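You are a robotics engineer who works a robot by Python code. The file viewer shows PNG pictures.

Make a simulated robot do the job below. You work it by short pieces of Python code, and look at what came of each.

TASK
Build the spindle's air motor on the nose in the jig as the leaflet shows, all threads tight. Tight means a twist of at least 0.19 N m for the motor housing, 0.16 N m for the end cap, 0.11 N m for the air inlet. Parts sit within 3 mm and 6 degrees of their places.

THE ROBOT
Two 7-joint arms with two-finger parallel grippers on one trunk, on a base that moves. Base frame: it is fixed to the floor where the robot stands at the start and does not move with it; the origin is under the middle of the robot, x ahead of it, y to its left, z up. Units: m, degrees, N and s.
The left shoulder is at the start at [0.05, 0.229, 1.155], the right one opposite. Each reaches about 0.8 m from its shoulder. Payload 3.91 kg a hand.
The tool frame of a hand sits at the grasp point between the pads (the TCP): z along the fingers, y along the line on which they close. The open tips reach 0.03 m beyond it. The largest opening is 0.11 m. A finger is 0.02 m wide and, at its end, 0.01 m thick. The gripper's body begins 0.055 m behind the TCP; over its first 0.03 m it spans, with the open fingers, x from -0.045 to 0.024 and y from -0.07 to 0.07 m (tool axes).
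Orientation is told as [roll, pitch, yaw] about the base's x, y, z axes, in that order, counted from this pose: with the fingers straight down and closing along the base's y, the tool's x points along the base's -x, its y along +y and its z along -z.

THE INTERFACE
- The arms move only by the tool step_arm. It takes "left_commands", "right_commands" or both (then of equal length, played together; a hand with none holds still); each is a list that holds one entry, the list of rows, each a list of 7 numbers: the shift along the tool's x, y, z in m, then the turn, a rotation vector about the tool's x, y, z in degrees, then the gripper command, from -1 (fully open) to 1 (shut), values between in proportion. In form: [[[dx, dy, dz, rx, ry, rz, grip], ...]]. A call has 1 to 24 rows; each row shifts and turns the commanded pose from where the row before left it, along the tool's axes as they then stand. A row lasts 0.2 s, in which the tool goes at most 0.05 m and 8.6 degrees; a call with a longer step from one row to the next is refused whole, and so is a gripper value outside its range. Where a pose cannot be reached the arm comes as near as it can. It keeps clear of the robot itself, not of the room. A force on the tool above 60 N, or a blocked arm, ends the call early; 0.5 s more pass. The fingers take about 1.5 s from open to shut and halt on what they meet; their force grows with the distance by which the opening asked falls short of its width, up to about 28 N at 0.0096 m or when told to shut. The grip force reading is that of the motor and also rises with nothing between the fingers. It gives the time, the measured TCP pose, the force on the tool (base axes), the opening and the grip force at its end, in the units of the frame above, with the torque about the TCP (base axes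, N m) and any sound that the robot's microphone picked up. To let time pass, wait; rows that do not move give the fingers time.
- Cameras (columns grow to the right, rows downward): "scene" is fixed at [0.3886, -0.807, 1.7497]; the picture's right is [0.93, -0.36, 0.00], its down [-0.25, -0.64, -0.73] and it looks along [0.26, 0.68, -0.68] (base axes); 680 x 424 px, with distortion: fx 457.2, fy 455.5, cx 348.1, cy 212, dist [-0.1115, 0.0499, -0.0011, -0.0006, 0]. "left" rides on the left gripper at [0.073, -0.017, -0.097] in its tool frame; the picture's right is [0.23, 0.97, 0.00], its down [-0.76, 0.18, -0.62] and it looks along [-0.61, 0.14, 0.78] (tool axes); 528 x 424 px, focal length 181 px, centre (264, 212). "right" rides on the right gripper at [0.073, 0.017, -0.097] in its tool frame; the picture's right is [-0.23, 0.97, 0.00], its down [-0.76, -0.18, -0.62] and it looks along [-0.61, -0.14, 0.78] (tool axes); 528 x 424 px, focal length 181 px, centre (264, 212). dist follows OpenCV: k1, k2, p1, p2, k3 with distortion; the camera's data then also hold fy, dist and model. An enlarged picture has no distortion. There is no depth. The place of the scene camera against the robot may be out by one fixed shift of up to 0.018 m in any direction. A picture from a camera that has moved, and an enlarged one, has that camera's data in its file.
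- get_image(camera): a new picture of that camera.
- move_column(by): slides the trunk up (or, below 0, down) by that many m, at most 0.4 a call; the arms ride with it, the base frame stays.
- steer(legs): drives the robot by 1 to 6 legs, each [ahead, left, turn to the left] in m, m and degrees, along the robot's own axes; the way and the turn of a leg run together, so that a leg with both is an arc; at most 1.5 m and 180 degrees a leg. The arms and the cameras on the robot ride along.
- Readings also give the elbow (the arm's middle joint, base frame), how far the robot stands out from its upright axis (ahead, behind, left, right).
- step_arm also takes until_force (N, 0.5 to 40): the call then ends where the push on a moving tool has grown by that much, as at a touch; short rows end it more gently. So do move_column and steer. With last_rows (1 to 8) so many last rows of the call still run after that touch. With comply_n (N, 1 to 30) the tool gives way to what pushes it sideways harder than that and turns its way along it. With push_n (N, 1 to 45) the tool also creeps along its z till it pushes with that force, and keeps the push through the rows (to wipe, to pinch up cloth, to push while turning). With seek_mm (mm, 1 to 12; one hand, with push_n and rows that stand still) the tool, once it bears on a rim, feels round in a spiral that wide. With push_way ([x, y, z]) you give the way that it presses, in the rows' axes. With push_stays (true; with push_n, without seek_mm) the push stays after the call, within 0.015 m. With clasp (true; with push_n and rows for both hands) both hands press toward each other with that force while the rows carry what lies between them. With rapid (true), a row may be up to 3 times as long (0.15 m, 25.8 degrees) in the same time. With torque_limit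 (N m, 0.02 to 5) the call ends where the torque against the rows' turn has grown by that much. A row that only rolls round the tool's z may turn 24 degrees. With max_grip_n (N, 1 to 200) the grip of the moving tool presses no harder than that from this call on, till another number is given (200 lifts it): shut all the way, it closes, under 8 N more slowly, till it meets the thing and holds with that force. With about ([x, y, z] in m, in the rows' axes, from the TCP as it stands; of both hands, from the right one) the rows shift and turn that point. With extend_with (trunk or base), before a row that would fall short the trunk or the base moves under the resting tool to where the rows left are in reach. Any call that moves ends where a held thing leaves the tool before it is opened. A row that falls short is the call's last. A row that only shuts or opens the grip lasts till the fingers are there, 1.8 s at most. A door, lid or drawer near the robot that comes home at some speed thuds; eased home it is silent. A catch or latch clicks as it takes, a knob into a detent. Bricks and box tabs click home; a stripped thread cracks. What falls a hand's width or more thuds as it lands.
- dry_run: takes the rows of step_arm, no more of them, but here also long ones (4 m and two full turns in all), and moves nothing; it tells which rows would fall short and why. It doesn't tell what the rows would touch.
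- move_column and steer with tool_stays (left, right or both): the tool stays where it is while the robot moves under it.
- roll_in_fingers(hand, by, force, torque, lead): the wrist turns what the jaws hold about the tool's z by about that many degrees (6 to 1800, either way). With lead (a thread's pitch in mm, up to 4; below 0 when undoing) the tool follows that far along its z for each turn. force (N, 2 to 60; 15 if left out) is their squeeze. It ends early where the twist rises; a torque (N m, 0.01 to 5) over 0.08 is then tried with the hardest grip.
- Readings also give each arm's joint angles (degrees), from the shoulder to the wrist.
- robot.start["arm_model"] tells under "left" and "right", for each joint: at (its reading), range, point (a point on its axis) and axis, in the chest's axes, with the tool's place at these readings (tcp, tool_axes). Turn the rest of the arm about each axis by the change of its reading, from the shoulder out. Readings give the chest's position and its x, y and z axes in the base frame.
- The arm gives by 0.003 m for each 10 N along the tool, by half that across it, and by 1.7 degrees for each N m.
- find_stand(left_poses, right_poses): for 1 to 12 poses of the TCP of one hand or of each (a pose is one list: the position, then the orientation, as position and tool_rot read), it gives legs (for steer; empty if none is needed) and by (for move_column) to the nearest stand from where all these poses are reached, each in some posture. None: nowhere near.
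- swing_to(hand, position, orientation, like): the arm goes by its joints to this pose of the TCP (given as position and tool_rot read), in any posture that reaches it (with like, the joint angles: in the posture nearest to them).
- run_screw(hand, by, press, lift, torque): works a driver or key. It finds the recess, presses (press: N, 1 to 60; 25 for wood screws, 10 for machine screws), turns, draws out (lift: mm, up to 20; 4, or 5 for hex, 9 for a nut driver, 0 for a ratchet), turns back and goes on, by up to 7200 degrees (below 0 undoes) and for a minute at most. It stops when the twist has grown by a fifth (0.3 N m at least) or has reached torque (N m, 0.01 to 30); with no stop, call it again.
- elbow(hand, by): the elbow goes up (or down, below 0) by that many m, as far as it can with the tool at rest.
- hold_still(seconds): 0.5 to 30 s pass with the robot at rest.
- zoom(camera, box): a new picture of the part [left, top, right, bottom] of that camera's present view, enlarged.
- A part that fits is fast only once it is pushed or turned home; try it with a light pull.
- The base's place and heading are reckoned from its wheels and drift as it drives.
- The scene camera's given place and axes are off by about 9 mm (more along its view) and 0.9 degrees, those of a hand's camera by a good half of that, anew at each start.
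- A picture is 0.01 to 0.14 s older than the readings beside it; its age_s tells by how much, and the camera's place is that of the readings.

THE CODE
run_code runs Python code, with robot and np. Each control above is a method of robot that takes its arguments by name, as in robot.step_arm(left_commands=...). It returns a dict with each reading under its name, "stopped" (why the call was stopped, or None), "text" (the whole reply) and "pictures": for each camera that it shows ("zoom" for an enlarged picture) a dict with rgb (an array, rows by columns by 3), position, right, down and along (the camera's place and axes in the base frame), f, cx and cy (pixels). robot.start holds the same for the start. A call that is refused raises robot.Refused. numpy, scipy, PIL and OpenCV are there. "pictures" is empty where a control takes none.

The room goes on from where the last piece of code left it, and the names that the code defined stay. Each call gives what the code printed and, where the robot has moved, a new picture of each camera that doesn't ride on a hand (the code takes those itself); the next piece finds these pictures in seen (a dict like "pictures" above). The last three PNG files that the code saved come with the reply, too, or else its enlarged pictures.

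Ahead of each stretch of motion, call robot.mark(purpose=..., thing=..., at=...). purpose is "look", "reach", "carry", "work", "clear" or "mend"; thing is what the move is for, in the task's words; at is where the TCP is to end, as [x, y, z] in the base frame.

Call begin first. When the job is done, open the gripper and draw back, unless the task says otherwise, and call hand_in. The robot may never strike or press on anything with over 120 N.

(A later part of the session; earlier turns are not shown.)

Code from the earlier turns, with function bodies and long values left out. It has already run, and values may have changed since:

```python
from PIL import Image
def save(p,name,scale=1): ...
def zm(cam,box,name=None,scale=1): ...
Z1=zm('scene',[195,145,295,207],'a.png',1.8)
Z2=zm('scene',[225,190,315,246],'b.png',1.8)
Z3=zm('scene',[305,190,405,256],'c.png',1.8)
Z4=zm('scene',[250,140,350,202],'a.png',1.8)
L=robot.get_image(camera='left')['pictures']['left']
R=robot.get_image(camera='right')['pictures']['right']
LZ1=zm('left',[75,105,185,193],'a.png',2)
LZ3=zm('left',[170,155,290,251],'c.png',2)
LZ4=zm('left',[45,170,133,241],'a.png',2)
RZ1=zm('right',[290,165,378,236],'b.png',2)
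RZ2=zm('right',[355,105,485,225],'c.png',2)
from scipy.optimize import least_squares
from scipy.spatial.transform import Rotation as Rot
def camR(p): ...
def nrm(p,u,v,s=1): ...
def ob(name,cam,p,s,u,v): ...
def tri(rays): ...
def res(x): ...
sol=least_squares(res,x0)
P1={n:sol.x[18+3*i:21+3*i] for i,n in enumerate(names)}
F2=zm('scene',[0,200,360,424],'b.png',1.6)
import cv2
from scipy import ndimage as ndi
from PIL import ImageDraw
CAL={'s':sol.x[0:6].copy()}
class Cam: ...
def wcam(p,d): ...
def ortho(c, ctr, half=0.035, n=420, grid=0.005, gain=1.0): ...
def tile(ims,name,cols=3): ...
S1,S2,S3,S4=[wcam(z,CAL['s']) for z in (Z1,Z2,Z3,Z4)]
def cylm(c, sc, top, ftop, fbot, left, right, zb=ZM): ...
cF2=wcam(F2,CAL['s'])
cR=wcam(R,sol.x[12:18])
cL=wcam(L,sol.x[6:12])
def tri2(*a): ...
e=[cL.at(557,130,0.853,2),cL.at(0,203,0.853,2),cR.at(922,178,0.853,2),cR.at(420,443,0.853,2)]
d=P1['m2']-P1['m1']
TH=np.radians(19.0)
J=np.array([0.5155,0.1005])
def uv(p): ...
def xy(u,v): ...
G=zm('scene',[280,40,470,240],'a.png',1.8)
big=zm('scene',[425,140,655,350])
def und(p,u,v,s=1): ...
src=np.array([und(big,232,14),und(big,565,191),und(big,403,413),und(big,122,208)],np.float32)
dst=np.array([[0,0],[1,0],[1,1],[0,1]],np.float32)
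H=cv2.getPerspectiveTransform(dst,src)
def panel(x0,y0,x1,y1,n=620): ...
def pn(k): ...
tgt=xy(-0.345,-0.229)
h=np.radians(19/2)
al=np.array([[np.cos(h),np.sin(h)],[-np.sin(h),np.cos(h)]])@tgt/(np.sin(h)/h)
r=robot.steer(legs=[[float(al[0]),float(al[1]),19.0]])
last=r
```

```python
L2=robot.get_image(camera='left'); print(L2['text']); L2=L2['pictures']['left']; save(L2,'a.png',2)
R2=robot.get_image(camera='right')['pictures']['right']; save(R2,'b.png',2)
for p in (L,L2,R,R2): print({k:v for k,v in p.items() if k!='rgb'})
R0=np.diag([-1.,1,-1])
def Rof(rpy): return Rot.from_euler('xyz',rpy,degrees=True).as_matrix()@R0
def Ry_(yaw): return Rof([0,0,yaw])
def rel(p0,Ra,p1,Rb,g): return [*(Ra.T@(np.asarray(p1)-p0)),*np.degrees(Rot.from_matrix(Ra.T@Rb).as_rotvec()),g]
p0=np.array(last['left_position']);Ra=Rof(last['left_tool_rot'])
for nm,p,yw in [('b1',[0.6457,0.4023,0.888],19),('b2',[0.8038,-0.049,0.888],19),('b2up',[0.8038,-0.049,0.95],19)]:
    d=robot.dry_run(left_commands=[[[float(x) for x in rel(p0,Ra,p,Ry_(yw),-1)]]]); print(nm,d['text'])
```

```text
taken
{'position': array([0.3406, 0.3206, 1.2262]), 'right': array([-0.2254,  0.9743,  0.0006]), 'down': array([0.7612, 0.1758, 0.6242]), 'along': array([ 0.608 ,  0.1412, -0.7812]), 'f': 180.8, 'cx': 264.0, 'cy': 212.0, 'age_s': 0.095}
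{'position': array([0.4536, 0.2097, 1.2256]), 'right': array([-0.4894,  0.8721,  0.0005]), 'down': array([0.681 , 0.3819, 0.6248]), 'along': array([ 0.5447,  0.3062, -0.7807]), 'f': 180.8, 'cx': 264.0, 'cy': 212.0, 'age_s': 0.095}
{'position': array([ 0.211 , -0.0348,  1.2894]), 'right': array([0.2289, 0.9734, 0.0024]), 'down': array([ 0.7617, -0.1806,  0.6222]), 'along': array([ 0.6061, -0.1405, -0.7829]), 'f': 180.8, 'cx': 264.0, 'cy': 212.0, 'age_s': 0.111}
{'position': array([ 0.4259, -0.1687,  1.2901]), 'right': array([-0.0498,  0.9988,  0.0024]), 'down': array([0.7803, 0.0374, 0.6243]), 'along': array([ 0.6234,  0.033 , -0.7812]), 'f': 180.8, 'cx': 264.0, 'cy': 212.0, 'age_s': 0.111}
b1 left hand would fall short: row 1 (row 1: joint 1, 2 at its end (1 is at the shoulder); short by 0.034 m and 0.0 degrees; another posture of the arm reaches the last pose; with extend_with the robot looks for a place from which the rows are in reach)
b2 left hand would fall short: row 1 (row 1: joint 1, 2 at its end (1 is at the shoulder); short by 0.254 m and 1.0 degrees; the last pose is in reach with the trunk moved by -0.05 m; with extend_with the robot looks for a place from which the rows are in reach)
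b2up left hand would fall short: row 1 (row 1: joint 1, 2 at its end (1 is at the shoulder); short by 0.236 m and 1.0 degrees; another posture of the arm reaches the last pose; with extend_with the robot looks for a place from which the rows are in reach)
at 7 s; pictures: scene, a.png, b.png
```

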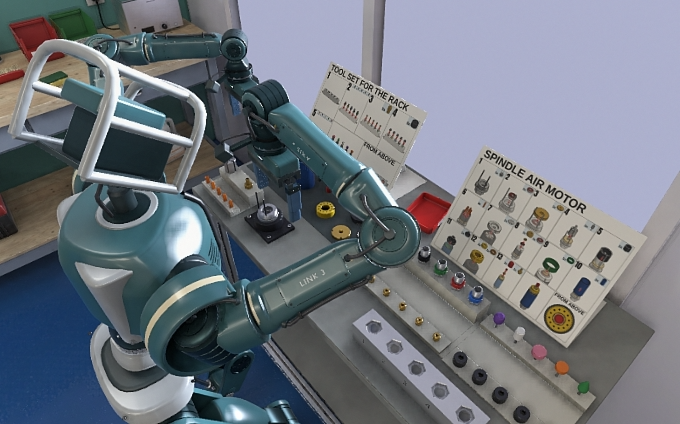

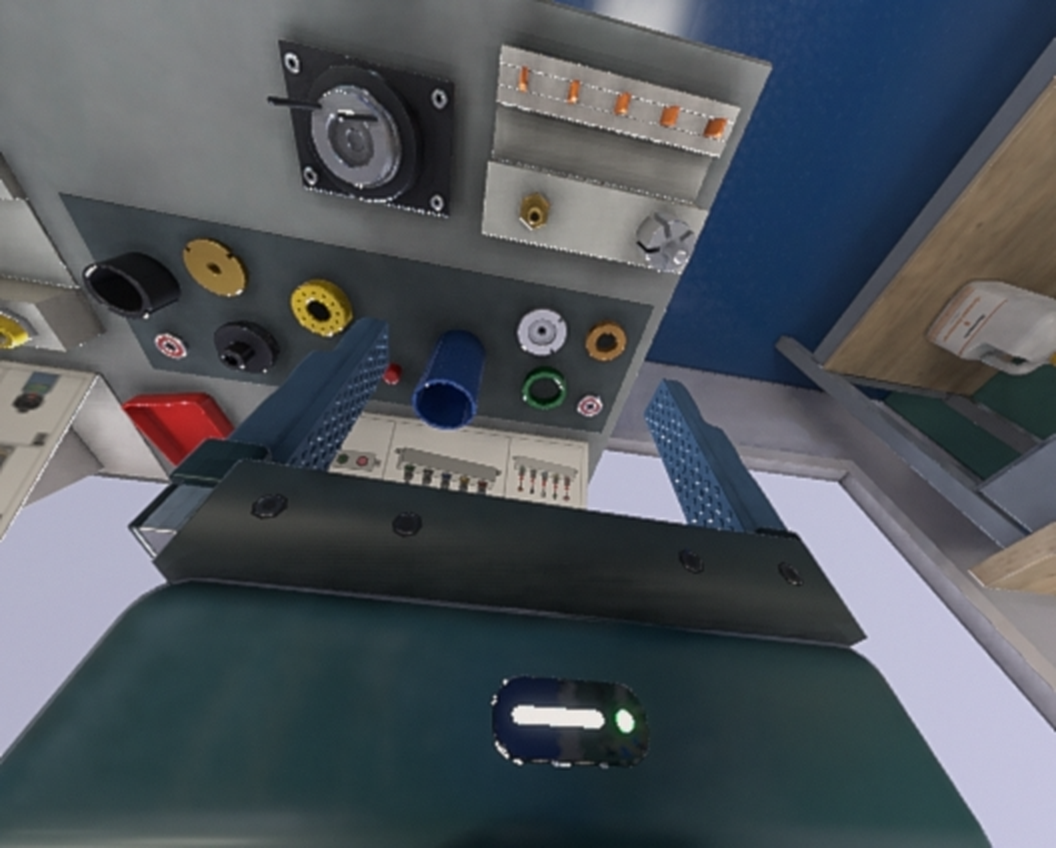

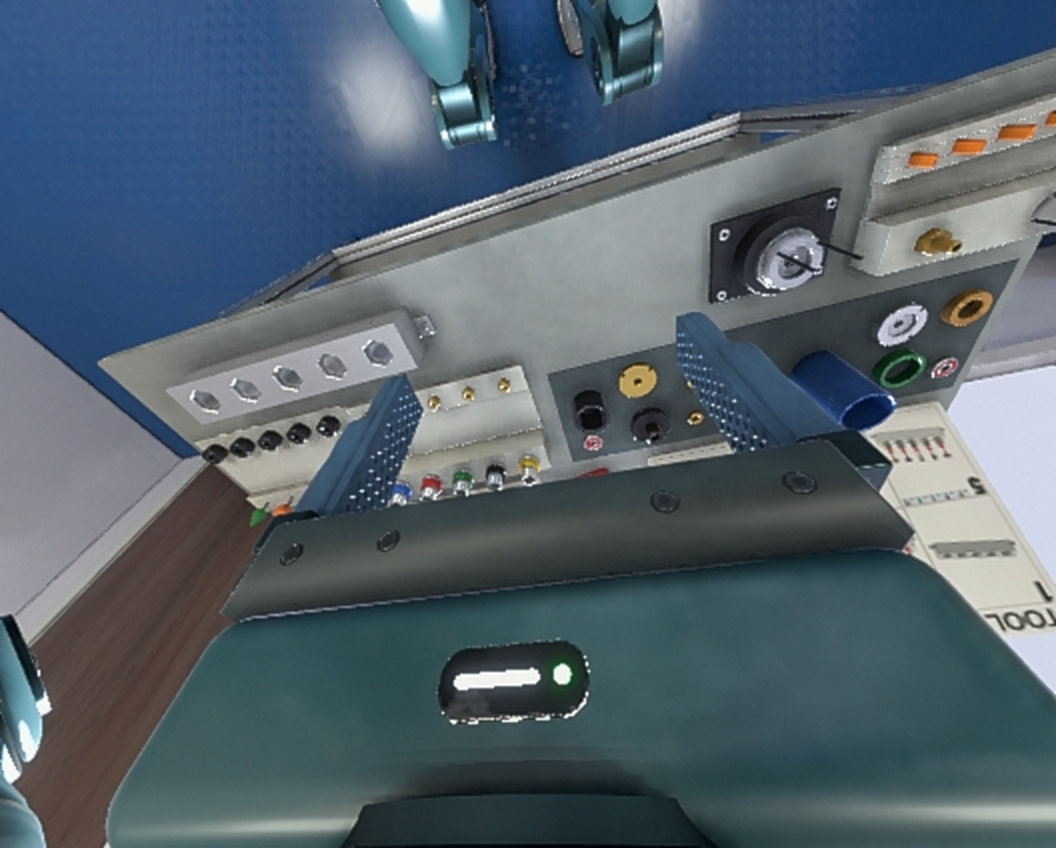

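```python
AM=robot.start['arm_model']
def fk(hand,q,full=False):
    m=AM[hand];Rm=np.eye(3);t=np.zeros(3);pts=[]
    for a,p,ax,qi in zip(m['at'],m['point'],m['axis'],q):
        p=np.array(p);ax=np.array(ax)/np.linalg.norm(ax)
        pts.append(Rm@p+t)
        Q=Rot.from_rotvec(ax*np.radians(qi-a)).as_matrix()
        t=t+Rm@(p-Q@p);Rm=Rm@Q
    T=np.array(m['tool_axes']).T
    if full: return Rm@np.array(m['tcp'])+t,Rm@T,np.array(pts)
    return Rm@np.array(m['tcp'])+t,Rm@T
CH=[np.array([0.2132,-0.1925,1.1552]),Rot.from_euler('z',16.1,degrees=True).as_matrix()]
def ik(hand,p,Rm,q0,sw=None,ch=None):
    ch=ch or CH
    pc=ch[1].T@(np.asarray(p)-ch[0]);Rc=ch[1].T@Rm;rg=np.array(AM[hand]['range'])
    def f(q):
        a,b,pts=fk(hand,q,True)
        e=list((a-pc)*1000)+list(Rot.from_matrix(b@Rc.T).as_rotvec()*300)
        if sw is not None:
            s,el,w=pts[1],pts[3],pts[5];n=(w-s)/np.linalg.norm(w-s);v=el-s;v=v-n*(v@n)
            up=np.array([0,0,1.])-n*n[2];up/=np.linalg.norm(up);sd=np.cross(up,n)*(1 if hand=='left' else -1)
            e.append((np.degrees(np.arctan2(v@up,v@sd))-sw)*0.05)
        return np.r_[e,(q-q0)*1e-4]
    s=least_squares(f,np.clip(q0,rg[:,0]+.01,rg[:,1]-.01),bounds=(rg[:,0],rg[:,1]))
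    a,b,pts=fk(hand,s.x,True)
    return s.x,np.linalg.norm(a-pc)*1000,ch[1]@pts[3]+ch[0]
poses={'jig':([0.5155,0.1005,0.94],19),'jighi':([0.5155,0.1005,1.13],19),'b1':([0.6457,0.4023,0.888],19),'b2':([0.8038,-0.049,0.888],19),'cyl':([0.7345,-0.0668,0.90],-159),'v5':([0.3834,0.3228,0.92],19),'v1':([0.43,0.188,0.92],19)}
for sw in (-20,0,25,50):
    print('swivel',sw)
    for n,(p,yw) in poses.items():
        q,e,el=ik('left',p,Ry_(yw),np.array([70,45,70,90,50,80,0.]),sw)
        q2,e2,el2=ik('left',p,Ry_(yw),np.array([70,45,-70,90,-50,-80,0.]),sw)
        print(' ',n,q.round(0),round(e,1),el.round(2),'|',q2.round(0),round(e2,1))
```

```text
swivel -20
  jig [132. -23. 147. 118.  67.  53. 117.] 76.9 [ 0.45 -0.    1.33] | [  59.   50.  -59.  123.   77. -106.   69.] 0.0
  jighi [159. -23. 147. 107.  37.  76. 142.] 71.2 [ 0.34 -0.03  1.42] | [  96.   48.  -65.  115.  108. -115.   75.] 0.0
  b1 [101.  12. 147.  44.  34.  63. 148.] 0.0 [0.46 0.19 1.2 ] | [ 70.  42. -61.  44.  69. -90.   1.] 0.0
  b2 [ 94. -23. 147.  31.  51.  69. 172.] 69.6 [0.51 0.02 1.16] | [ 80. -21. -64.   8.  60. -84.  31.] 4.5
  cyl [ 83. -23. 147.   2.  35.  88.  27.] 54.8 [0.5  0.01 1.11] | [  74.    1.  -75.   59.   69.  -94. -120.] 0.0
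  v5 [149.  25. 147. 120.  -5.  21. 147.] 0.2 [0.31 0.22 1.38] | [ -23.   67.   29.  120.   73. -104.   20.] 0.0
  v1 [133. -23. 147. 133.  78.  40.  99.] 2.4 [ 0.44 -0.    1.34] | [  18.   67.  -19.  133.   73. -105.   51.] 0.0
swivel 0
  jig [132. -23. 147. 118.  67.  53. 117.] 76.9 [ 0.45 -0.    1.33] | [ 86.  55. -91. 123.  86. -88.  72.] 0.0
  jighi [159. -23. 147. 107.  37.  76. 142.] 71.2 [ 0.34 -0.03  1.42] | [ 114.   51.  -86.  115.  114. -104.   70.] 0.0
  b1 [101.  12. 147.  44.  34.  63. 148.] 0.0 [0.46 0.19 1.2 ] | [ 80.  44. -86.  44.  87. -83.   3.] 0.0
  b2 [ 94. -23. 147.  31.  51.  69. 172.] 69.6 [0.51 0.02 1.16] | [ 82. -21. -85.   8.  81. -83.  31.] 4.5
  cyl [ 83. -23. 147.   2.  35.  88.  27.] 54.8 [0.5  0.01 1.11] | [  84.    1.  -93.   59.   87.  -84. -118.] 0.0
  v5 [149.  25. 147. 120.  -5.  21. 147.] 0.1 [0.31 0.22 1.38] | [-66.  80.  60. 120.  83. -86.  24.] 0.0
  v1 [133. -23. 147. 133.  78.  40.  99.] 2.4 [ 0.44 -0.    1.34] | [ 65.  80. -74. 133.  81. -87.  56.] 0.0
swivel 25
  jig [132. -23. 147. 118.  67.  53. 117.] 76.9 [ 0.45 -0.    1.33] | [ 119.   47. -129.  123.   98.  -66.   71.] 0.0
  jighi [159. -23. 147. 107.  37.  76. 142.] 71.2 [ 0.34 -0.03  1.42] | [ 144.   46. -123.  115.  126.  -85.   59.] 0.0
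  b1 [101.  12. 147.  44.  34.  63. 148.] 0.0 [0.46 0.19 1.2 ] | [  92.   42. -118.   44.  111.  -74.    1.] 0.0
  b2 [ 94. -23. 147.  31.  51.  69. 172.] 69.6 [0.51 0.02 1.16] | [  84.  -21. -110.    8.  107.  -81.   31.] 4.5
  cyl [ 83. -23. 147.   2.  35.  88.  27.] 54.8 [0.5  0.01 1.11] | [  96.   -1. -115.   59.  109.  -72. -119.] 0.0
  v5 [149.  25. 147. 120.  -5.  21. 147.] 0.1 [0.31 0.22 1.38] | [-66.  80.  60. 120.  83. -86.  24.] 0.0
  v1 [133. -23. 147. 133.  78.  40.  99.] 2.4 [ 0.44 -0.    1.34] | [ 132.   74. -147.  133.   87.  -71.   57.] 0.0
swivel 50
  jig [132. -23. 147. 118.  67.  53. 117.] 76.9 [ 0.45 -0.    1.33] | [ 132.   35. -147.  123.  108.  -50.   67.] 0.0
  jighi [159. -23. 147. 107.  37.  76. 142.] 71.2 [ 0.34 -0.03  1.42] | [ 161.   32. -147.  115.  141.  -71.   46.] 0.0
  b1 [101.  12. 147.  44.  34.  63. 148.] 0.0 [0.46 0.19 1.2 ] | [ 101.   36. -146.   44.  136.  -66.   -4.] 0.0
  b2 [ 94. -23. 147.  31.  51.  69. 172.] 69.6 [0.51 0.02 1.16] | [  85.  -22. -134.    8.  132.  -80.   30.] 4.5
  cyl [ 83. -23. 147.   2.  35.  88.  27.] 54.8 [0.5  0.01 1.11] | [ 105.   -8. -136.   59.  133.  -61. -126.] 0.0
  v5 [149.  25. 147. 120.  -5.  21. 147.] 0.1 [0.31 0.22 1.38] | [-66.  80.  60. 120.  83. -86.  24.] 0.0
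  v1 [133. -23. 147. 133.  78.  40.  99.] 2.4 [ 0.44 -0.    1.34] | [ 132.   74. -147.  133.   87.  -71.   57.] 0.0
at 7 s; pictures: none, as the robot has not moved
```

```python
def zc(cam,u,v,k=6):
    W,Hh=(680,424) if cam=='scene' else (528,424)
    w,h=W/k,Hh/k
    u=min(max(u,w/2),W-w/2);v=min(max(v,h/2),Hh-h/2)
    return zm(cam,[float(u-w/2),float(v-h/2),float(u+w/2),float(v+h/2)])
FL=zc('left',172,190);FR=zc('left',345,222)
JL2=zc('left',182,65,4.5)
save(FL,'a.png',2);save(FR,'b.png',2);save(JL2,'c.png',2)
```

```text
at 7 s; pictures: a.png, b.png, c.png
```

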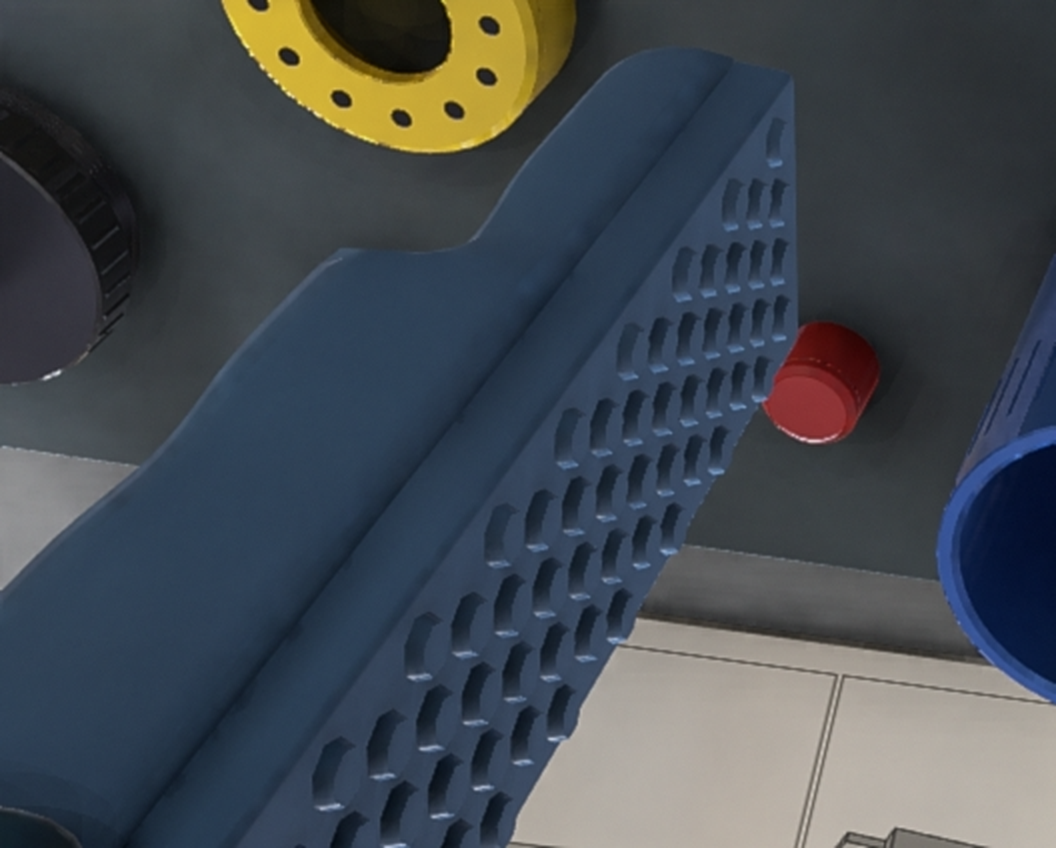

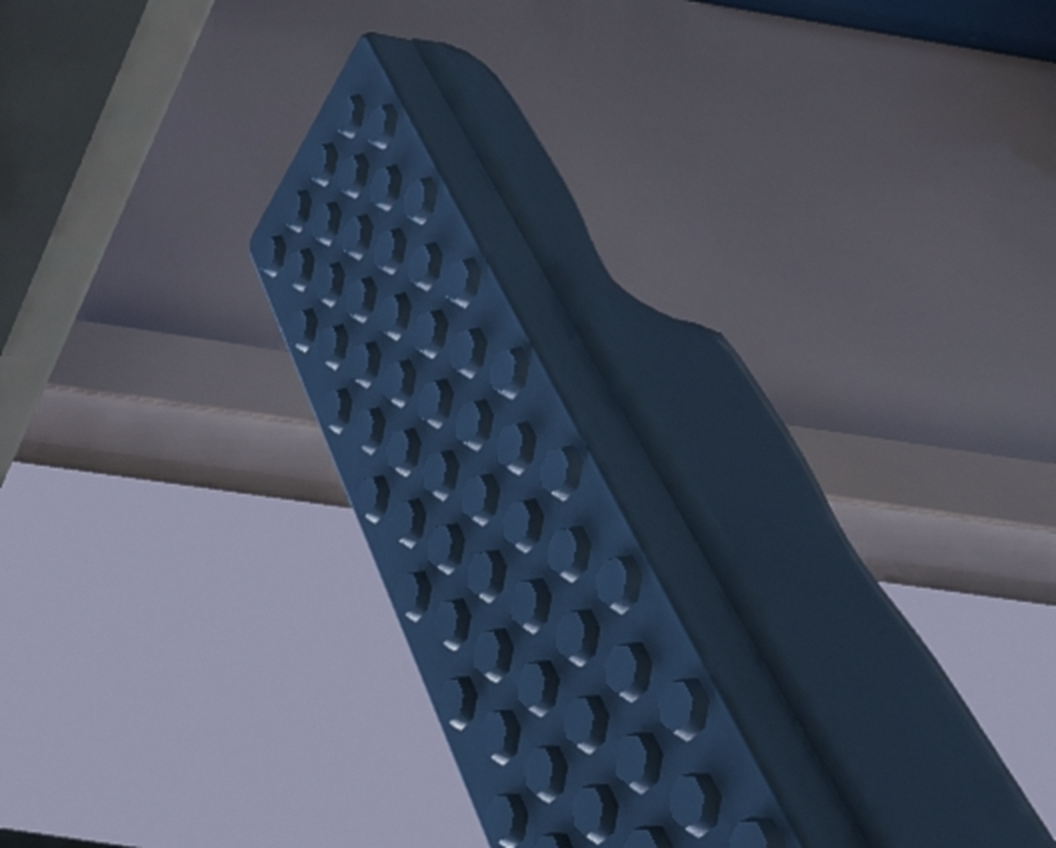

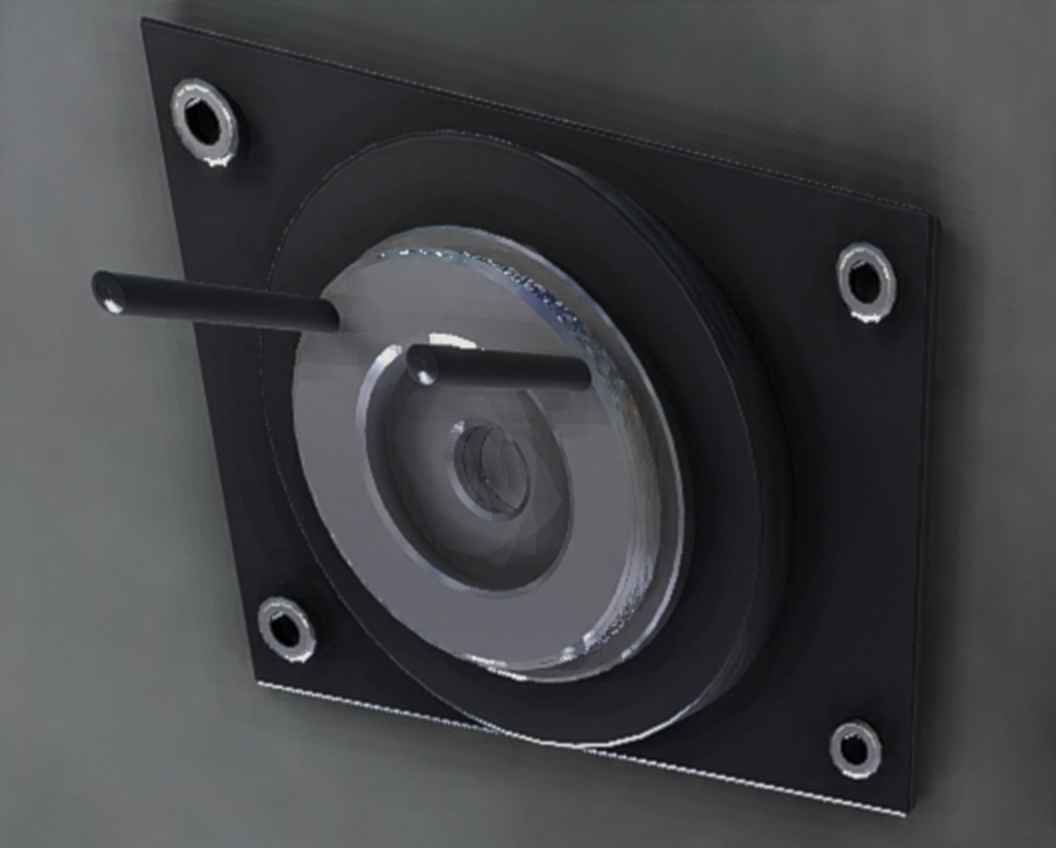

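```python
r=robot.hold_still(seconds=0.5); print(r['text']); last=r
L3=robot.get_image(camera='left')['pictures']['left'];print({k:v for k,v in L3.items() if k!='rgb'})
def mount(p,rd,h='left'):
    Rt=Rof(rd[h+'_tool_rot']);return Rt.T@(np.array(p['position'])-rd[h+'_position']),Rt.T@camR(p)
print(mount(L,robot.start));print(mount(L3,r))
tN,RN=mount(L,robot.start)
g=0.05505
pts=[(FL,791.5,70,[.01,-g,.03]),(FL,798.5,332,[-.01,-g,.03]),(FR,368,31,[.01,g,.03]),(FR,248,246,[-.01,g,.03])]
lines=[(FL,240,845,[.01,-g]),(FL,506,846,[-.01,-g]),(FR,805,846,[.01,g]),(FR,491,846,[-.01,g])]
def rf(x):
    Rm=RN@Rot.from_rotvec(x[3:6]).as_matrix();t=tN+x[:3];o=[]
    for p,u,v,X in pts:
        X=np.array(X);X[0]*=x[6];X[1]+=np.sign(X[1])*x[7]
        o+=list(Cam(p,Rm,t).proj(X)-np.array([u,v])/2)
    for p,u,v,X in lines:
        X=np.array(X);X[0]*=x[6];X[1]+=np.sign(X[1])*x[7]
        c=Cam(p,Rm,t);a=c.proj([*X,0.03]);b=c.proj([*X,-0.02]);d=(b-a)/np.linalg.norm(b-a);w=np.array([u,v])/2-a
        o.append(d[0]*w[1]-d[1]*w[0])
    return np.r_[np.array(o)/1.0,x[:3]/0.003,x[3:6]/0.005,(x[6]-1)/0.05,x[7]/0.001]
s=least_squares(rf,np.r_[np.zeros(6),1,0]);print(s.x,s.fun.round(1));print(tN+s.x[:3], 'rot world',camR(L)@s.x[3:6],'t world',R0@s.x[:3])
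```

```text
time_s: 7.3
left_position: [0.5173, 0.2459, 1.1287]
left_tool_rot: [0.0, -0.1, 16.1]
left_ft_force: [-0.4, 0.1, 0.8]
left_mean force: [0.1, 0.09, 0.09]
left_ft_torque: [-0.04, 0.01, 0.01]
left_finger_gap: 0.1101
left_gripper_force: 0.0
left_joint angles: [-26.0, 124.9, 36.6, 102.5, 121.4, -88.5, 30.8]
left_elbow: [0.2214, 0.3076, 1.3193]
right_position: [0.5002, -0.1631, 1.1937]
right_tool_rot: [0.1, -0.1, 15.9]
right_ft_force: [0.3, -0.6, -0.1]
right_mean force: [-0.09, 0.18, 0.07]
right_ft_torque: [0.01, 0.01, 0.03]
right_finger_gap: 0.1098
right_gripper_force: 0.0
right_joint angles: [111.2, 21.9, -65.2, 112.7, -57.3, 110.0, -78.7]
right_elbow: [0.6106, -0.4175, 1.2669]
trunk travel left (down, up): [-0.375, 0.128]
robot x, y, heading: [0.2125, -0.1919, 16.3]
stands out: [0.46, 0.295, 0.55, 0.392]
chest position: [0.2139, -0.193, 1.1553]
chest axes: [[0.961, 0.2766, 0.0], [-0.2766, 0.961, 0.0], [0.0, 0.0, 1.0]]
stops so far: 1
{'position': array([0.4536, 0.2097, 1.2256]), 'right': array([-0.4895,  0.872 ,  0.0005]), 'down': array([0.681 , 0.3819, 0.6248]), 'along': array([ 0.5447,  0.3062, -0.7807]), 'f': 180.8, 'cx': 264.0, 'cy': 212.0, 'age_s': 0.107}
(array([ 0.0719, -0.0176, -0.097 ]), array([[ 0.2254, -0.7612, -0.608 ],
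       [ 0.9743,  0.1769,  0.1398],
       [ 0.0011, -0.6239,  0.7815]]))
(array([ 0.0711, -0.0171, -0.097 ]), array([[ 0.2285, -0.7613, -0.6069],
       [ 0.9736,  0.1781,  0.1431],
       [-0.0009, -0.6235,  0.7818]]))
[ 0.003  -0.      0.0001 -0.0145  0.003   0.0002  0.9558 -0.0001] [ 1.6 -0.3 -0.2  1.7 -0.6  0.1  0.3 -0.4  0.2 -1.7  0.4 -0.   1.  -0.   0.  -2.9  0.6  0.  -0.9 -0.1]
[ 0.0749 -0.0177 -0.0969] rot world [ 0.0057 -0.0136  0.0017] t world [-0.003  -0.     -0.0001]
at 7 s; pictures: scene
```

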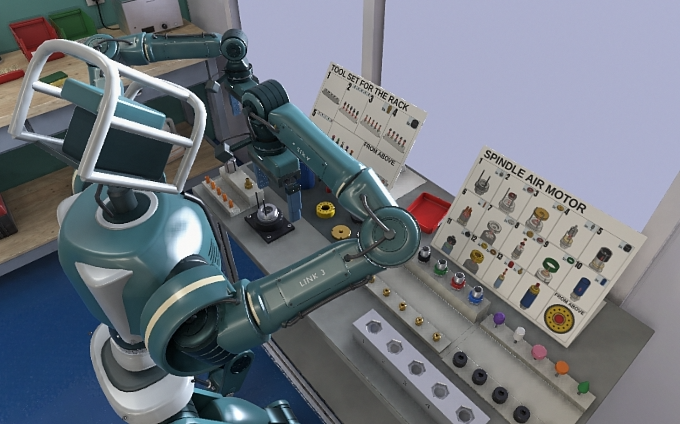

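```python
q0=np.array(last['left_joint angles'])
pt=np.r_[xy(0.16,0.235),1.08]
for sw in (0,15,30):
    q1,e,el=ik('left',pt,Ry_(19),np.array([80,44,-86,60,87,-83,3.]),sw);print(sw,q1.round(1),e,el)
    for a in np.linspace(0,1,9):
        p,Rm,pts=fk('left',q0+(q1-q0)*a,True);P=CH[1]@p+CH[0];E=CH[1]@pts[3]+CH[0];zt=CH[1]@Rm[:,2]
        print('  ',uv(P).round(3),P[2].round(3),'elb',uv(E).round(2),E[2].round(2),'tilt',np.degrees(np.arccos(-zt[2])).round(0))
```

```text
0 [ 109.4   56.9  -99.4   68.2   97.2 -100.3   14. ] 1.2728437549712636e-07 [0.2984 0.3294 1.2139]
   [0.049 0.138] 1.129 elb [-0.21  0.29] 1.32 tilt 0.0
   [0.037 0.231] 1.139 elb [-0.26  0.32] 1.29 tilt 5.0
   [0.019 0.297] 1.12 elb [-0.3   0.34] 1.25 tilt 10.0
   [0.013 0.328] 1.08 elb [-0.31  0.35] 1.2 tilt 16.0
   [0.027 0.326] 1.038 elb [-0.29  0.36] 1.16 tilt 20.0
   [0.057 0.301] 1.01 elb [-0.25  0.35] 1.14 tilt 22.0
   [0.095 0.268] 1.005 elb [-0.2   0.33] 1.14 tilt 20.0
   [0.131 0.242] 1.028 elb [-0.16  0.31] 1.16 tilt 12.0
code18:7: RuntimeWarning: invalid value encountered in arccos
  print('  ',uv(P).round(3),P[2].round(3),'elb',uv(E).round(2),E[2].round(2),'tilt',np.degrees(np.arccos(-zt[2])).round(0))
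   [0.16  0.235] 1.08 elb [-0.13  0.29] 1.21 tilt nan
15 [ 122.9   53.8 -123.1   68.2  109.4  -92.    12. ] 2.2154199502741268e-07 [0.2952 0.3198 1.2528]
   [0.049 0.138] 1.129 elb [-0.21  0.29] 1.32 tilt 0.0
   [0.034 0.233] 1.133 elb [-0.27  0.32] 1.29 tilt 6.0
   [0.016 0.295] 1.105 elb [-0.3   0.34] 1.25 tilt 13.0
   [0.014 0.315] 1.057 elb [-0.31  0.36] 1.2 tilt 21.0
   [0.033 0.299] 1.012 elb [-0.28  0.36] 1.15 tilt 27.0
   [0.067 0.264] 0.986 elb [-0.24  0.35] 1.14 tilt 28.0
   [0.103 0.23 ] 0.987 elb [-0.19  0.33] 1.15 tilt 24.0
   [0.137 0.216] 1.017 elb [-0.15  0.31] 1.19 tilt 15.0
   [0.16  0.235] 1.08 elb [-0.14  0.28] 1.25 tilt nan
30 [ 132.5   48.2 -143.1   68.2  121.8  -84.3    8.4] 2.90766586149509e-07 [0.299  0.3028 1.2892]
   [0.049 0.138] 1.129 elb [-0.21  0.29] 1.32 tilt 0.0
   [0.031 0.234] 1.126 elb [-0.27  0.32] 1.29 tilt 7.0
   [0.014 0.289] 1.087 elb [-0.3   0.35] 1.24 tilt 17.0
   [0.016 0.295] 1.031 elb [-0.3   0.36] 1.18 tilt 27.0
   [0.041 0.263] 0.985 elb [-0.27  0.35] 1.14 tilt 34.0
   [0.075 0.217] 0.963 elb [-0.22  0.34] 1.13 tilt 35.0
   [0.109 0.185] 0.968 elb [-0.17  0.32] 1.16 tilt 29.0
   [0.14  0.188] 1.003 elb [-0.14  0.29] 1.22 tilt 17.0
   [0.16  0.235] 1.08 elb [-0.14  0.26] 1.29 tilt nan
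at 7 s; pictures: none, as the robot has not moved
```

```python
pt=np.r_[xy(0.17,0.24),1.075]
q1,e,el=ik('left',pt,Ry_(19),np.array([80,44,-86,60,87,-83,3.]),-12);print(q1.round(1),e,el)
print([round(float((CH[1]@fk('left',q0+(q1-q0)*a)[0]+CH[0])[2]),3) for a in np.linspace(0,1,9)])
# a few more calibration views from the present pose, free of cost
V2={'jig':JL2,'vanes':zc('left',310,50,4),'hold':zc('left',300,115,4),'matL':zc('left',285,180,5),'matR':zc('left',85,150,4.5),'cov':zc('left',160,160,6)}
V2r={'jig':zc('right',392,125,5),'matR':zc('right',318,205,6),'matL':zc('right',460,175,5)}
robot.mark(purpose='reach',thing='front bearing',at=[0.6457,0.4023,0.89])
r=robot.swing_to(hand='left',position=[float(x) for x in pt],orientation=[0,0,19.0],like=[float(x) for x in q1]);print(r['text']);last=r;print(pt)
L4=robot.get_image(camera='left')['pictures']['left'];print(mount(L4,r));save(L4,'a.png',2)
```

```text
[  96.7   55.1  -79.2   64.4   86.4 -106.4   12. ] 6.815961711459952e-08 [0.3144 0.3281 1.1816]
[1.129, 1.143, 1.128, 1.092, 1.05, 1.019, 1.01, 1.028, 1.075]
time_s: 11.9
left_position: [0.5979, 0.3817, 1.075]
left_tool_rot: [-0.2, -0.1, 19.0]
left_ft_force: [0.1, 0.1, -0.3]
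left_ft_torque: [-0.02, -0.02, 0.0]
left_finger_gap: 0.1101
left_gripper_force: 0.1
left_joint angles: [96.0, 55.2, -77.6, 64.3, 85.8, -107.0, 11.9]
left_elbow: [0.3115, 0.3277, 1.1776]
right_position: [0.5, -0.163, 1.1939]
right_tool_rot: [0.1, -0.2, 15.9]
right_ft_force: [0.4, 0.6, 0.4]
right_ft_torque: [0.03, -0.05, 0.02]
right_finger_gap: 0.1098
right_gripper_force: 0.0
right_joint angles: [111.1, 21.8, -64.9, 112.6, -57.3, 110.3, -78.6]
right_elbow: [0.6138, -0.414, 1.2664]
trunk travel left (down, up): [-0.375, 0.128]
robot x, y, heading: [0.2125, -0.1919, 16.3]
stands out: [0.574, 0.295, 0.535, 0.391]
chest position: [0.2122, -0.1937, 1.1537]
chest axes: [[0.961, 0.2766, 0.0001], [-0.2766, 0.961, -0.0001], [-0.0001, 0.0001, 1.0]]
stops so far: 1
[0.5981 0.3828 1.075 ]
(array([ 0.072 , -0.0162, -0.099 ]), array([[ 0.2267, -0.7616, -0.6071],
       [ 0.974 ,  0.1783,  0.14  ],
       [ 0.0016, -0.623 ,  0.7822]]))
at 12 s; pictures: scene, a.png
```

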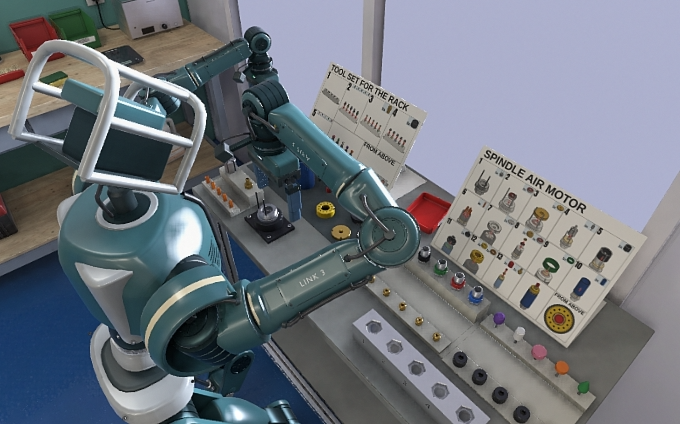

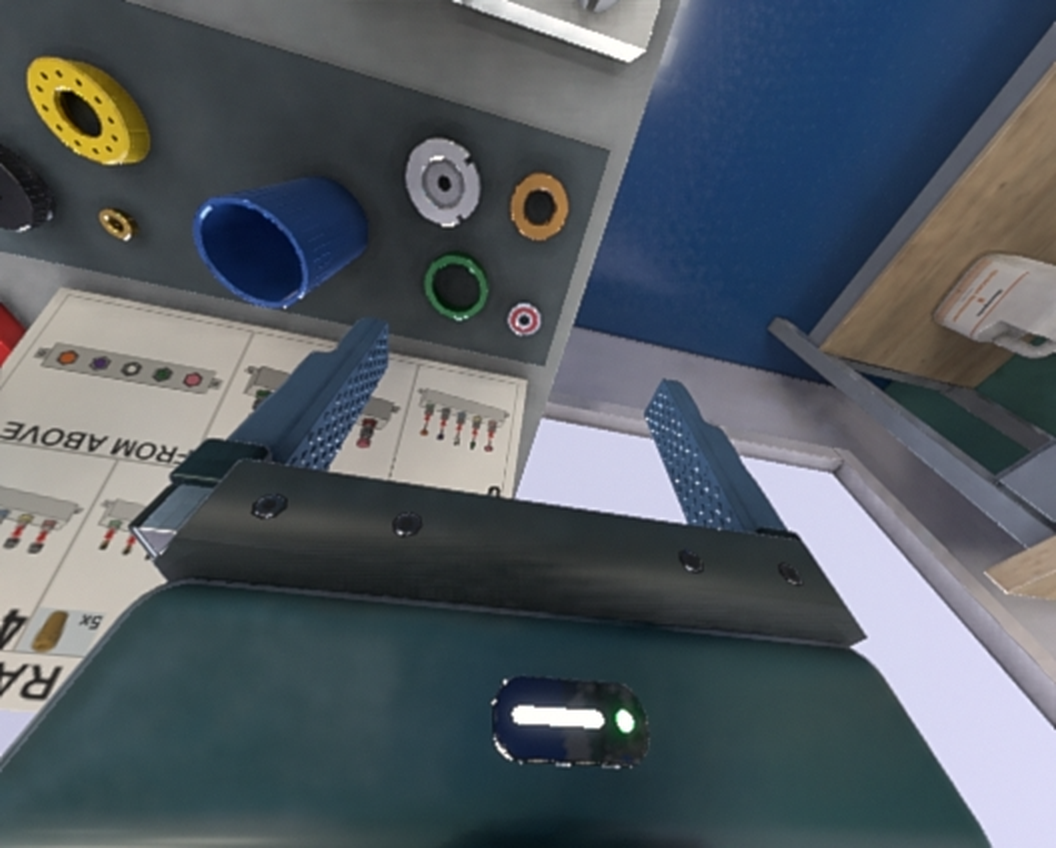

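```python
V3={'matL':zc('left',247,120,4),'cov':zc('left',45,80,4.5),'hous':zc('left',140,120,5),'b1':zc('left',245,150,6)}
MT={'l':s.x[:6].copy()}   # mount correction: shift in tool axes, turn in camera axes
TN=np.array([0.0719,-0.0172,-0.0975]); RNm=Rot.from_matrix(np.array([mount(L,robot.start)[1],mount(L3,dict(left_position=[0.5173,0.2459,1.1287],left_tool_rot=[0,-0.1,16.1]))[1],mount(L4,last)[1]])).mean().as_matrix()
def hcam(p,mt=None):
    mt=MT['l'] if mt is None else mt
    Rc=camR(p);Rt=Rc@RNm.T
    return Cam(p,Rc@Rot.from_rotvec(mt[3:]).as_matrix(),np.array(p['position'])+Rt@mt[:3])
def fitcirc(c,ctr,r,band=0.002,arcs=None,n=120,fixr=False,pol=0,chan=None,it=3,step=None):
    ctr=np.array(ctr,float);A=np.radians(np.linspace(0,360,n,endpoint=False))
    if arcs is not None:
        dg=np.degrees(A);m=np.zeros(n,bool)
        for a,b in arcs: m|=((dg-a)%360)<=(b-a)
        A=A[m]
    U=np.stack([np.cos(A),np.sin(A),0*A],-1)
    px=np.linalg.norm(ctr-c.t)/c.f
    for k in range(it):
        b=band*(0.5**k) if k<it else band; b=max(b,1.5*px)
        st=px/3;o=np.arange(-b-6*st,b+6*st,st)
        X=ctr+U[:,None,:]*(r+o)[None,:,None]
        I=c.samp(c.proj(X))
        if chan is not None: I=(I@np.array(chan,float))[...,None]
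        G=ndi.gaussian_filter1d(I,2.0,axis=1,order=1)
        if pol: g=np.clip(G.mean(-1)*pol,0,None)
        else: g=np.linalg.norm(G,axis=-1)
        gw=g*np.exp(-0.5*(o/b)**2)[None];gw[:,:4]=0;gw[:,-4:]=0
        j=gw.argmax(1);j=np.clip(j,1,len(o)-2);i=np.arange(len(A))
        a0,a1,a2=g[i,j-1],g[i,j],g[i,j+1];den=a0-2*a1+a2
        dj=np.clip(np.where(den<-1e-9,0.5*(a0-a2)/np.where(den<-1e-9,den,-1),0),-1,1)
        E=ctr+U*(r+o[j]+dj*st)[:,None];w=np.minimum(a1/np.median(a1+1e-6),1)
        def f(x): return w*(np.linalg.norm(E[:,:2]-x[:2]*1e-3,axis=1)-(r if fixr else x[2]*1e-3))/px
        ss=least_squares(f,np.r_[ctr[:2],r]*1e3,loss='cauchy',f_scale=0.5)
        ctr[:2]=ss.x[:2]*1e-3
        if not fixr: r=ss.x[2]*1e-3
    return ctr,r,float(np.median(np.abs(ss.fun))),E
def show(c,ctr,circs=(),half=0.035,n=400,gain=1.3,pts=None,txt=None,grid=0):
    im=ortho(c,ctr,half,n,grid,gain);d=ImageDraw.Draw(im)
    def to(X):
        uvp=c.proj(X);o=[]
        for u,v in np.atleast_2d(uvp):
            Y=c.at(u,v,ctr[2]);o.append((n/2-(Y[1]-ctr[1])/half*n/2,n/2-(Y[0]-ctr[0])/half*n/2))
        return o
    for cc,r in circs:
        a=np.radians(np.arange(0,360,5));d.point(to(np.array(cc)+r*np.stack([np.cos(a),np.sin(a),0*a],-1)),fill=(0,255,0))
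        u,v=to(np.array(cc))[0];d.line([(u-3,v),(u+3,v)],fill=(0,255,0));d.line([(u,v-3),(u,v+3)],fill=(0,255,0))
    if pts is not None:
        for u,v in to(np.array(pts)): d.ellipse([u-1.5,v-1.5,u+1.5,v+1.5],outline=(255,0,255))
    if txt: d.text((3,3),txt,fill=(255,255,255))
    return im
ims=[]
for nm,p in [('LZ3',LZ3),('V2',V2['matL']),('V3',V3['matL'])]:
    ims.append(show(hcam(p),[0.61,0.35,0.8645],half=0.08,txt=nm,grid=0.01))
ims.append(show(S4,[0.61,0.35,0.8645],half=0.08,txt='scene',grid=0.01))
ims.append(show(hcam(LZ1),[0.5155,0.1005,0.8673],half=0.08,grid=0.01));ims.append(show(hcam(JL2),[0.5155,0.1005,0.8673],half=0.08,grid=0.01))
tile(ims,'a.png')
```

```text
at 12 s; pictures: a.png
```

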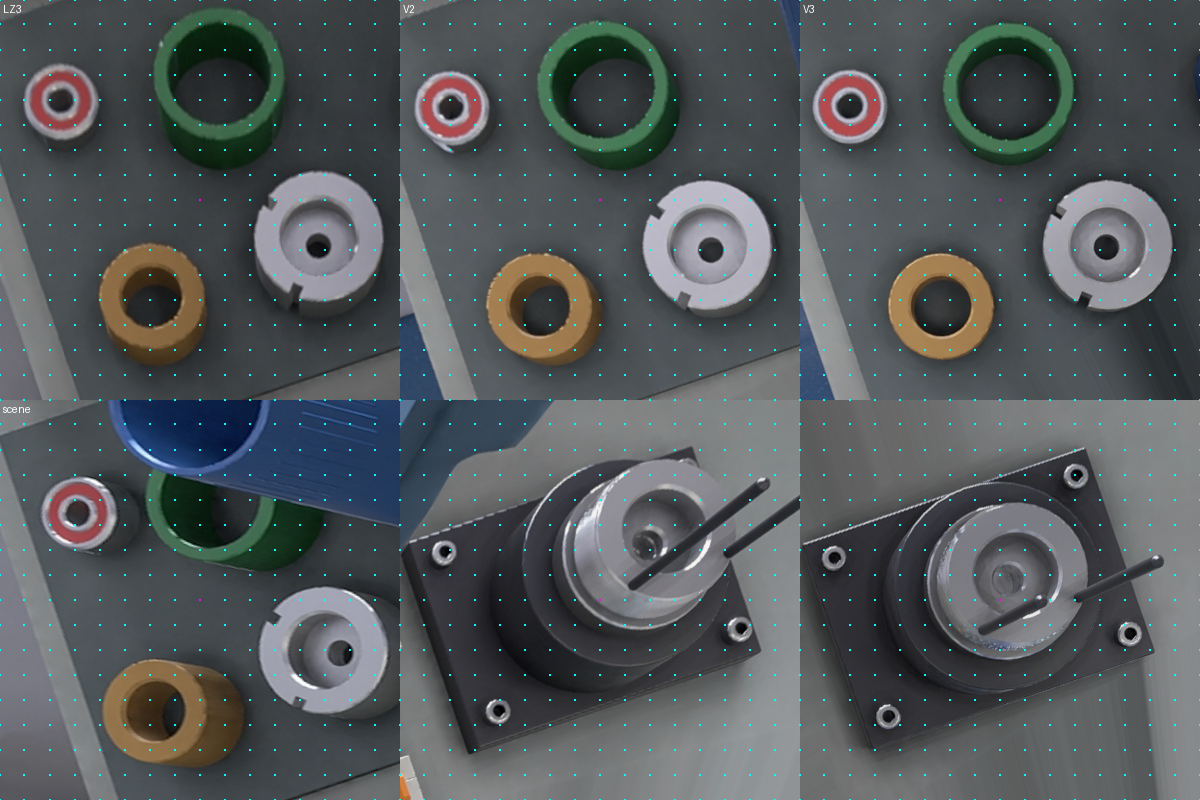

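```python
def findcirc(c,ctr,r,search=0.007,pol=-1,chan=(.33,.33,.33),band=0.001,arcs=None,fixr=False):
    ctr=np.array(ctr,float);px=np.linalg.norm(ctr-c.t)/c.f
    st=max(px*0.7,search/25);g=np.arange(-search,search+1e-9,st)
    A=np.radians(np.arange(0,360,7.5))
    if arcs is not None:
        dg=np.degrees(A);m=np.zeros(len(A),bool)
        for a,b in arcs: m|=((dg-a)%360)<=(b-a)
        A=A[m]
    U=np.stack([np.cos(A),np.sin(A),0*A],-1)
    C=ctr+np.stack([*np.meshgrid(g,g),np.zeros((len(g),len(g)))],-1).reshape(-1,3)
    e=max(1.5*px,0.0006);ch=np.array(chan,float)
    d=(c.samp(c.proj(C[:,None]+U*(r+e)))-c.samp(c.proj(C[:,None]+U*(r-e))))@ch
    d=d*pol if pol else np.abs(d)
    scv=(np.sign(d)*np.sqrt(np.abs(d))).mean(1)
    return fitcirc(c,C[scv.argmax()],r,band,pol=pol,chan=chan,arcs=arcs,fixr=fixr)
LUM=(.33,.33,.33);RED=(1,-1,0)
FE={'A':(0.0022,1,LUM),'B':(0.0022,1,LUM),'C':(0.0022,1,LUM),'D':(0.0022,1,LUM),
    'b1':(0.0122,-1,RED),'b2':(0.0122,-1,RED),'muf':(0.0205,-1,(1,0,0)),'rp':(0.025,-1,LUM),'green':(0.025,-1,(0,1,0)),'fp':(0.0248,-1,(1,0,0)),
    'cover':(0.0124,1,(1,0,0)),'collar':(0.0095,-1,(1,0,0)),'hous':(0.0285,-1,(0,0,1)),'nose':(0.0163,0,LUM)}
MAP={k:P1[k].copy() for k in ('A','B','C','b1','muf','rp','fp','p1t','p2t','p1b','p2b','rot','inl','m1','m2','k1','k2','cyl')}
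MAP.update(D=P1['A']+P1['C']-P1['B'],b2=np.array([0.8038,-0.049,0.8634]),green=np.array([0.6492,0.3373,0.8708]),cover=np.array([0.6764,0.0899,0.8727]),collar=np.array([0.7467,0.0961,0.8631]),hous=np.array([0.6608,0.2326,0.9557]),nose=np.array([0.5155,0.1005,0.9095]))
VIEWS={};OBS=[]
def addview(vid,kind,p,stand=2,extra=None): VIEWS[vid]=dict(kind=kind,R=camR(p),t=np.array(p['position'],float),stand=stand,d=np.zeros(6),extra=extra)
MT['r']=np.zeros(6);MT['s']=CAL['s'].copy();ST=np.zeros(3)
def vpose(v,d,mt,st):
    if v['kind']=='s': return Rot.from_rotvec(mt[3:]).as_matrix()@v['R'],v['t']+mt[:3]
    Rc=v['R'];Rt=Rc@RNm.T
    Rm=Rot.from_rotvec(d[3:]).as_matrix()@Rc@Rot.from_rotvec(mt[3:]).as_matrix();t=v['t']+Rt@mt[:3]+d[:3]
    if v['stand']==1:
        Q=Rot.from_rotvec([0,0,st[2]]).as_matrix();Rm=Q@Rm;t=Q@t+np.r_[st[:2],0]
    return Rm,t
def vcam(vid,p):
    v=VIEWS[vid];return Cam(p,*vpose(v,v['d'],MT[v['kind']],ST))
def addpx(vid,p,name,u,v,s=1,sig=0.7): OBS.append((name,vid,nrm(p,u,v,s),sig/p['f']))
def addfeat(vid,p,names,search=0.007,sig=0.3,ims=None):
    c=vcam(vid,p)
    for n in names:
        r,pol,ch=FE[n];q=c.proj(MAP[n]);Hh,W=c.img.shape[:2]
        if not(5<q[0]<W-5 and 5<q[1]<Hh-5): print(vid,n,'outside');continue
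        ctr,rr,e,E=findcirc(c,MAP[n],r,search,pol,ch,band=0.0007 if r<0.005 else 0.001)
        u,v=c.proj(ctr);px=np.linalg.norm(ctr-c.t)/c.f
        addpx(vid,p,n,u,v,1,np.hypot(sig,0.00008/px))
        if ims is not None: ims.append(show(c,ctr,[(ctr,rr)],half=r*1.3+0.004,n=150,txt=f'{vid} {n} {rr*1e3:.1f} {e:.1f}'))
addview('S','s',Z1);addview('L1','l',L,1);addview('R1','r',R,1);addview('L2','l',L2);addview('R2','r',R2);addview('L3','l',L4)
ims=[]
addfeat('S',Z2,'ABC',ims=ims);addfeat('S',Z4,['b1','muf','rp','hous'],ims=ims);addfeat('S',Z3,['b2','fp','cover','collar'],ims=ims)
addfeat('L1',LZ1,'ABD',ims=ims);addfeat('L1',LZ3,['b1','muf','rp','green'],ims=ims);addfeat('L1',LZ4,['fp'],ims=ims)
addfeat('R1',RZ1,'BC',ims=ims);addfeat('R1',RZ2,['b1','muf'],ims=ims)
addfeat('L2',JL2,'ABCD',ims=ims);addfeat('L2',V2['matL'],['b1','muf','rp','green'],ims=ims);addfeat('L2',V2['matR'],['b2','fp'],ims=ims);addfeat('L2',V2['cov'],['cover'],ims=ims)
addfeat('R2',V2r['jig'],'ABC',ims=ims);addfeat('R2',V2r['matR'],['b2','fp','collar'],ims=ims);addfeat('R2',V2r['matL'],['b1','muf','rp','green','hous'],ims=ims)
addfeat('L3',V3['matL'],['muf','rp','green'],ims=ims);addfeat('L3',V3['b1'],['b1'],ims=ims);addfeat('L3',V3['cov'],['cover','collar'],ims=ims);addfeat('L3',V3['hous'],['hous'],ims=ims)
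tile(ims,'a.png',9)
```

```text
at 12 s; pictures: a.png
```

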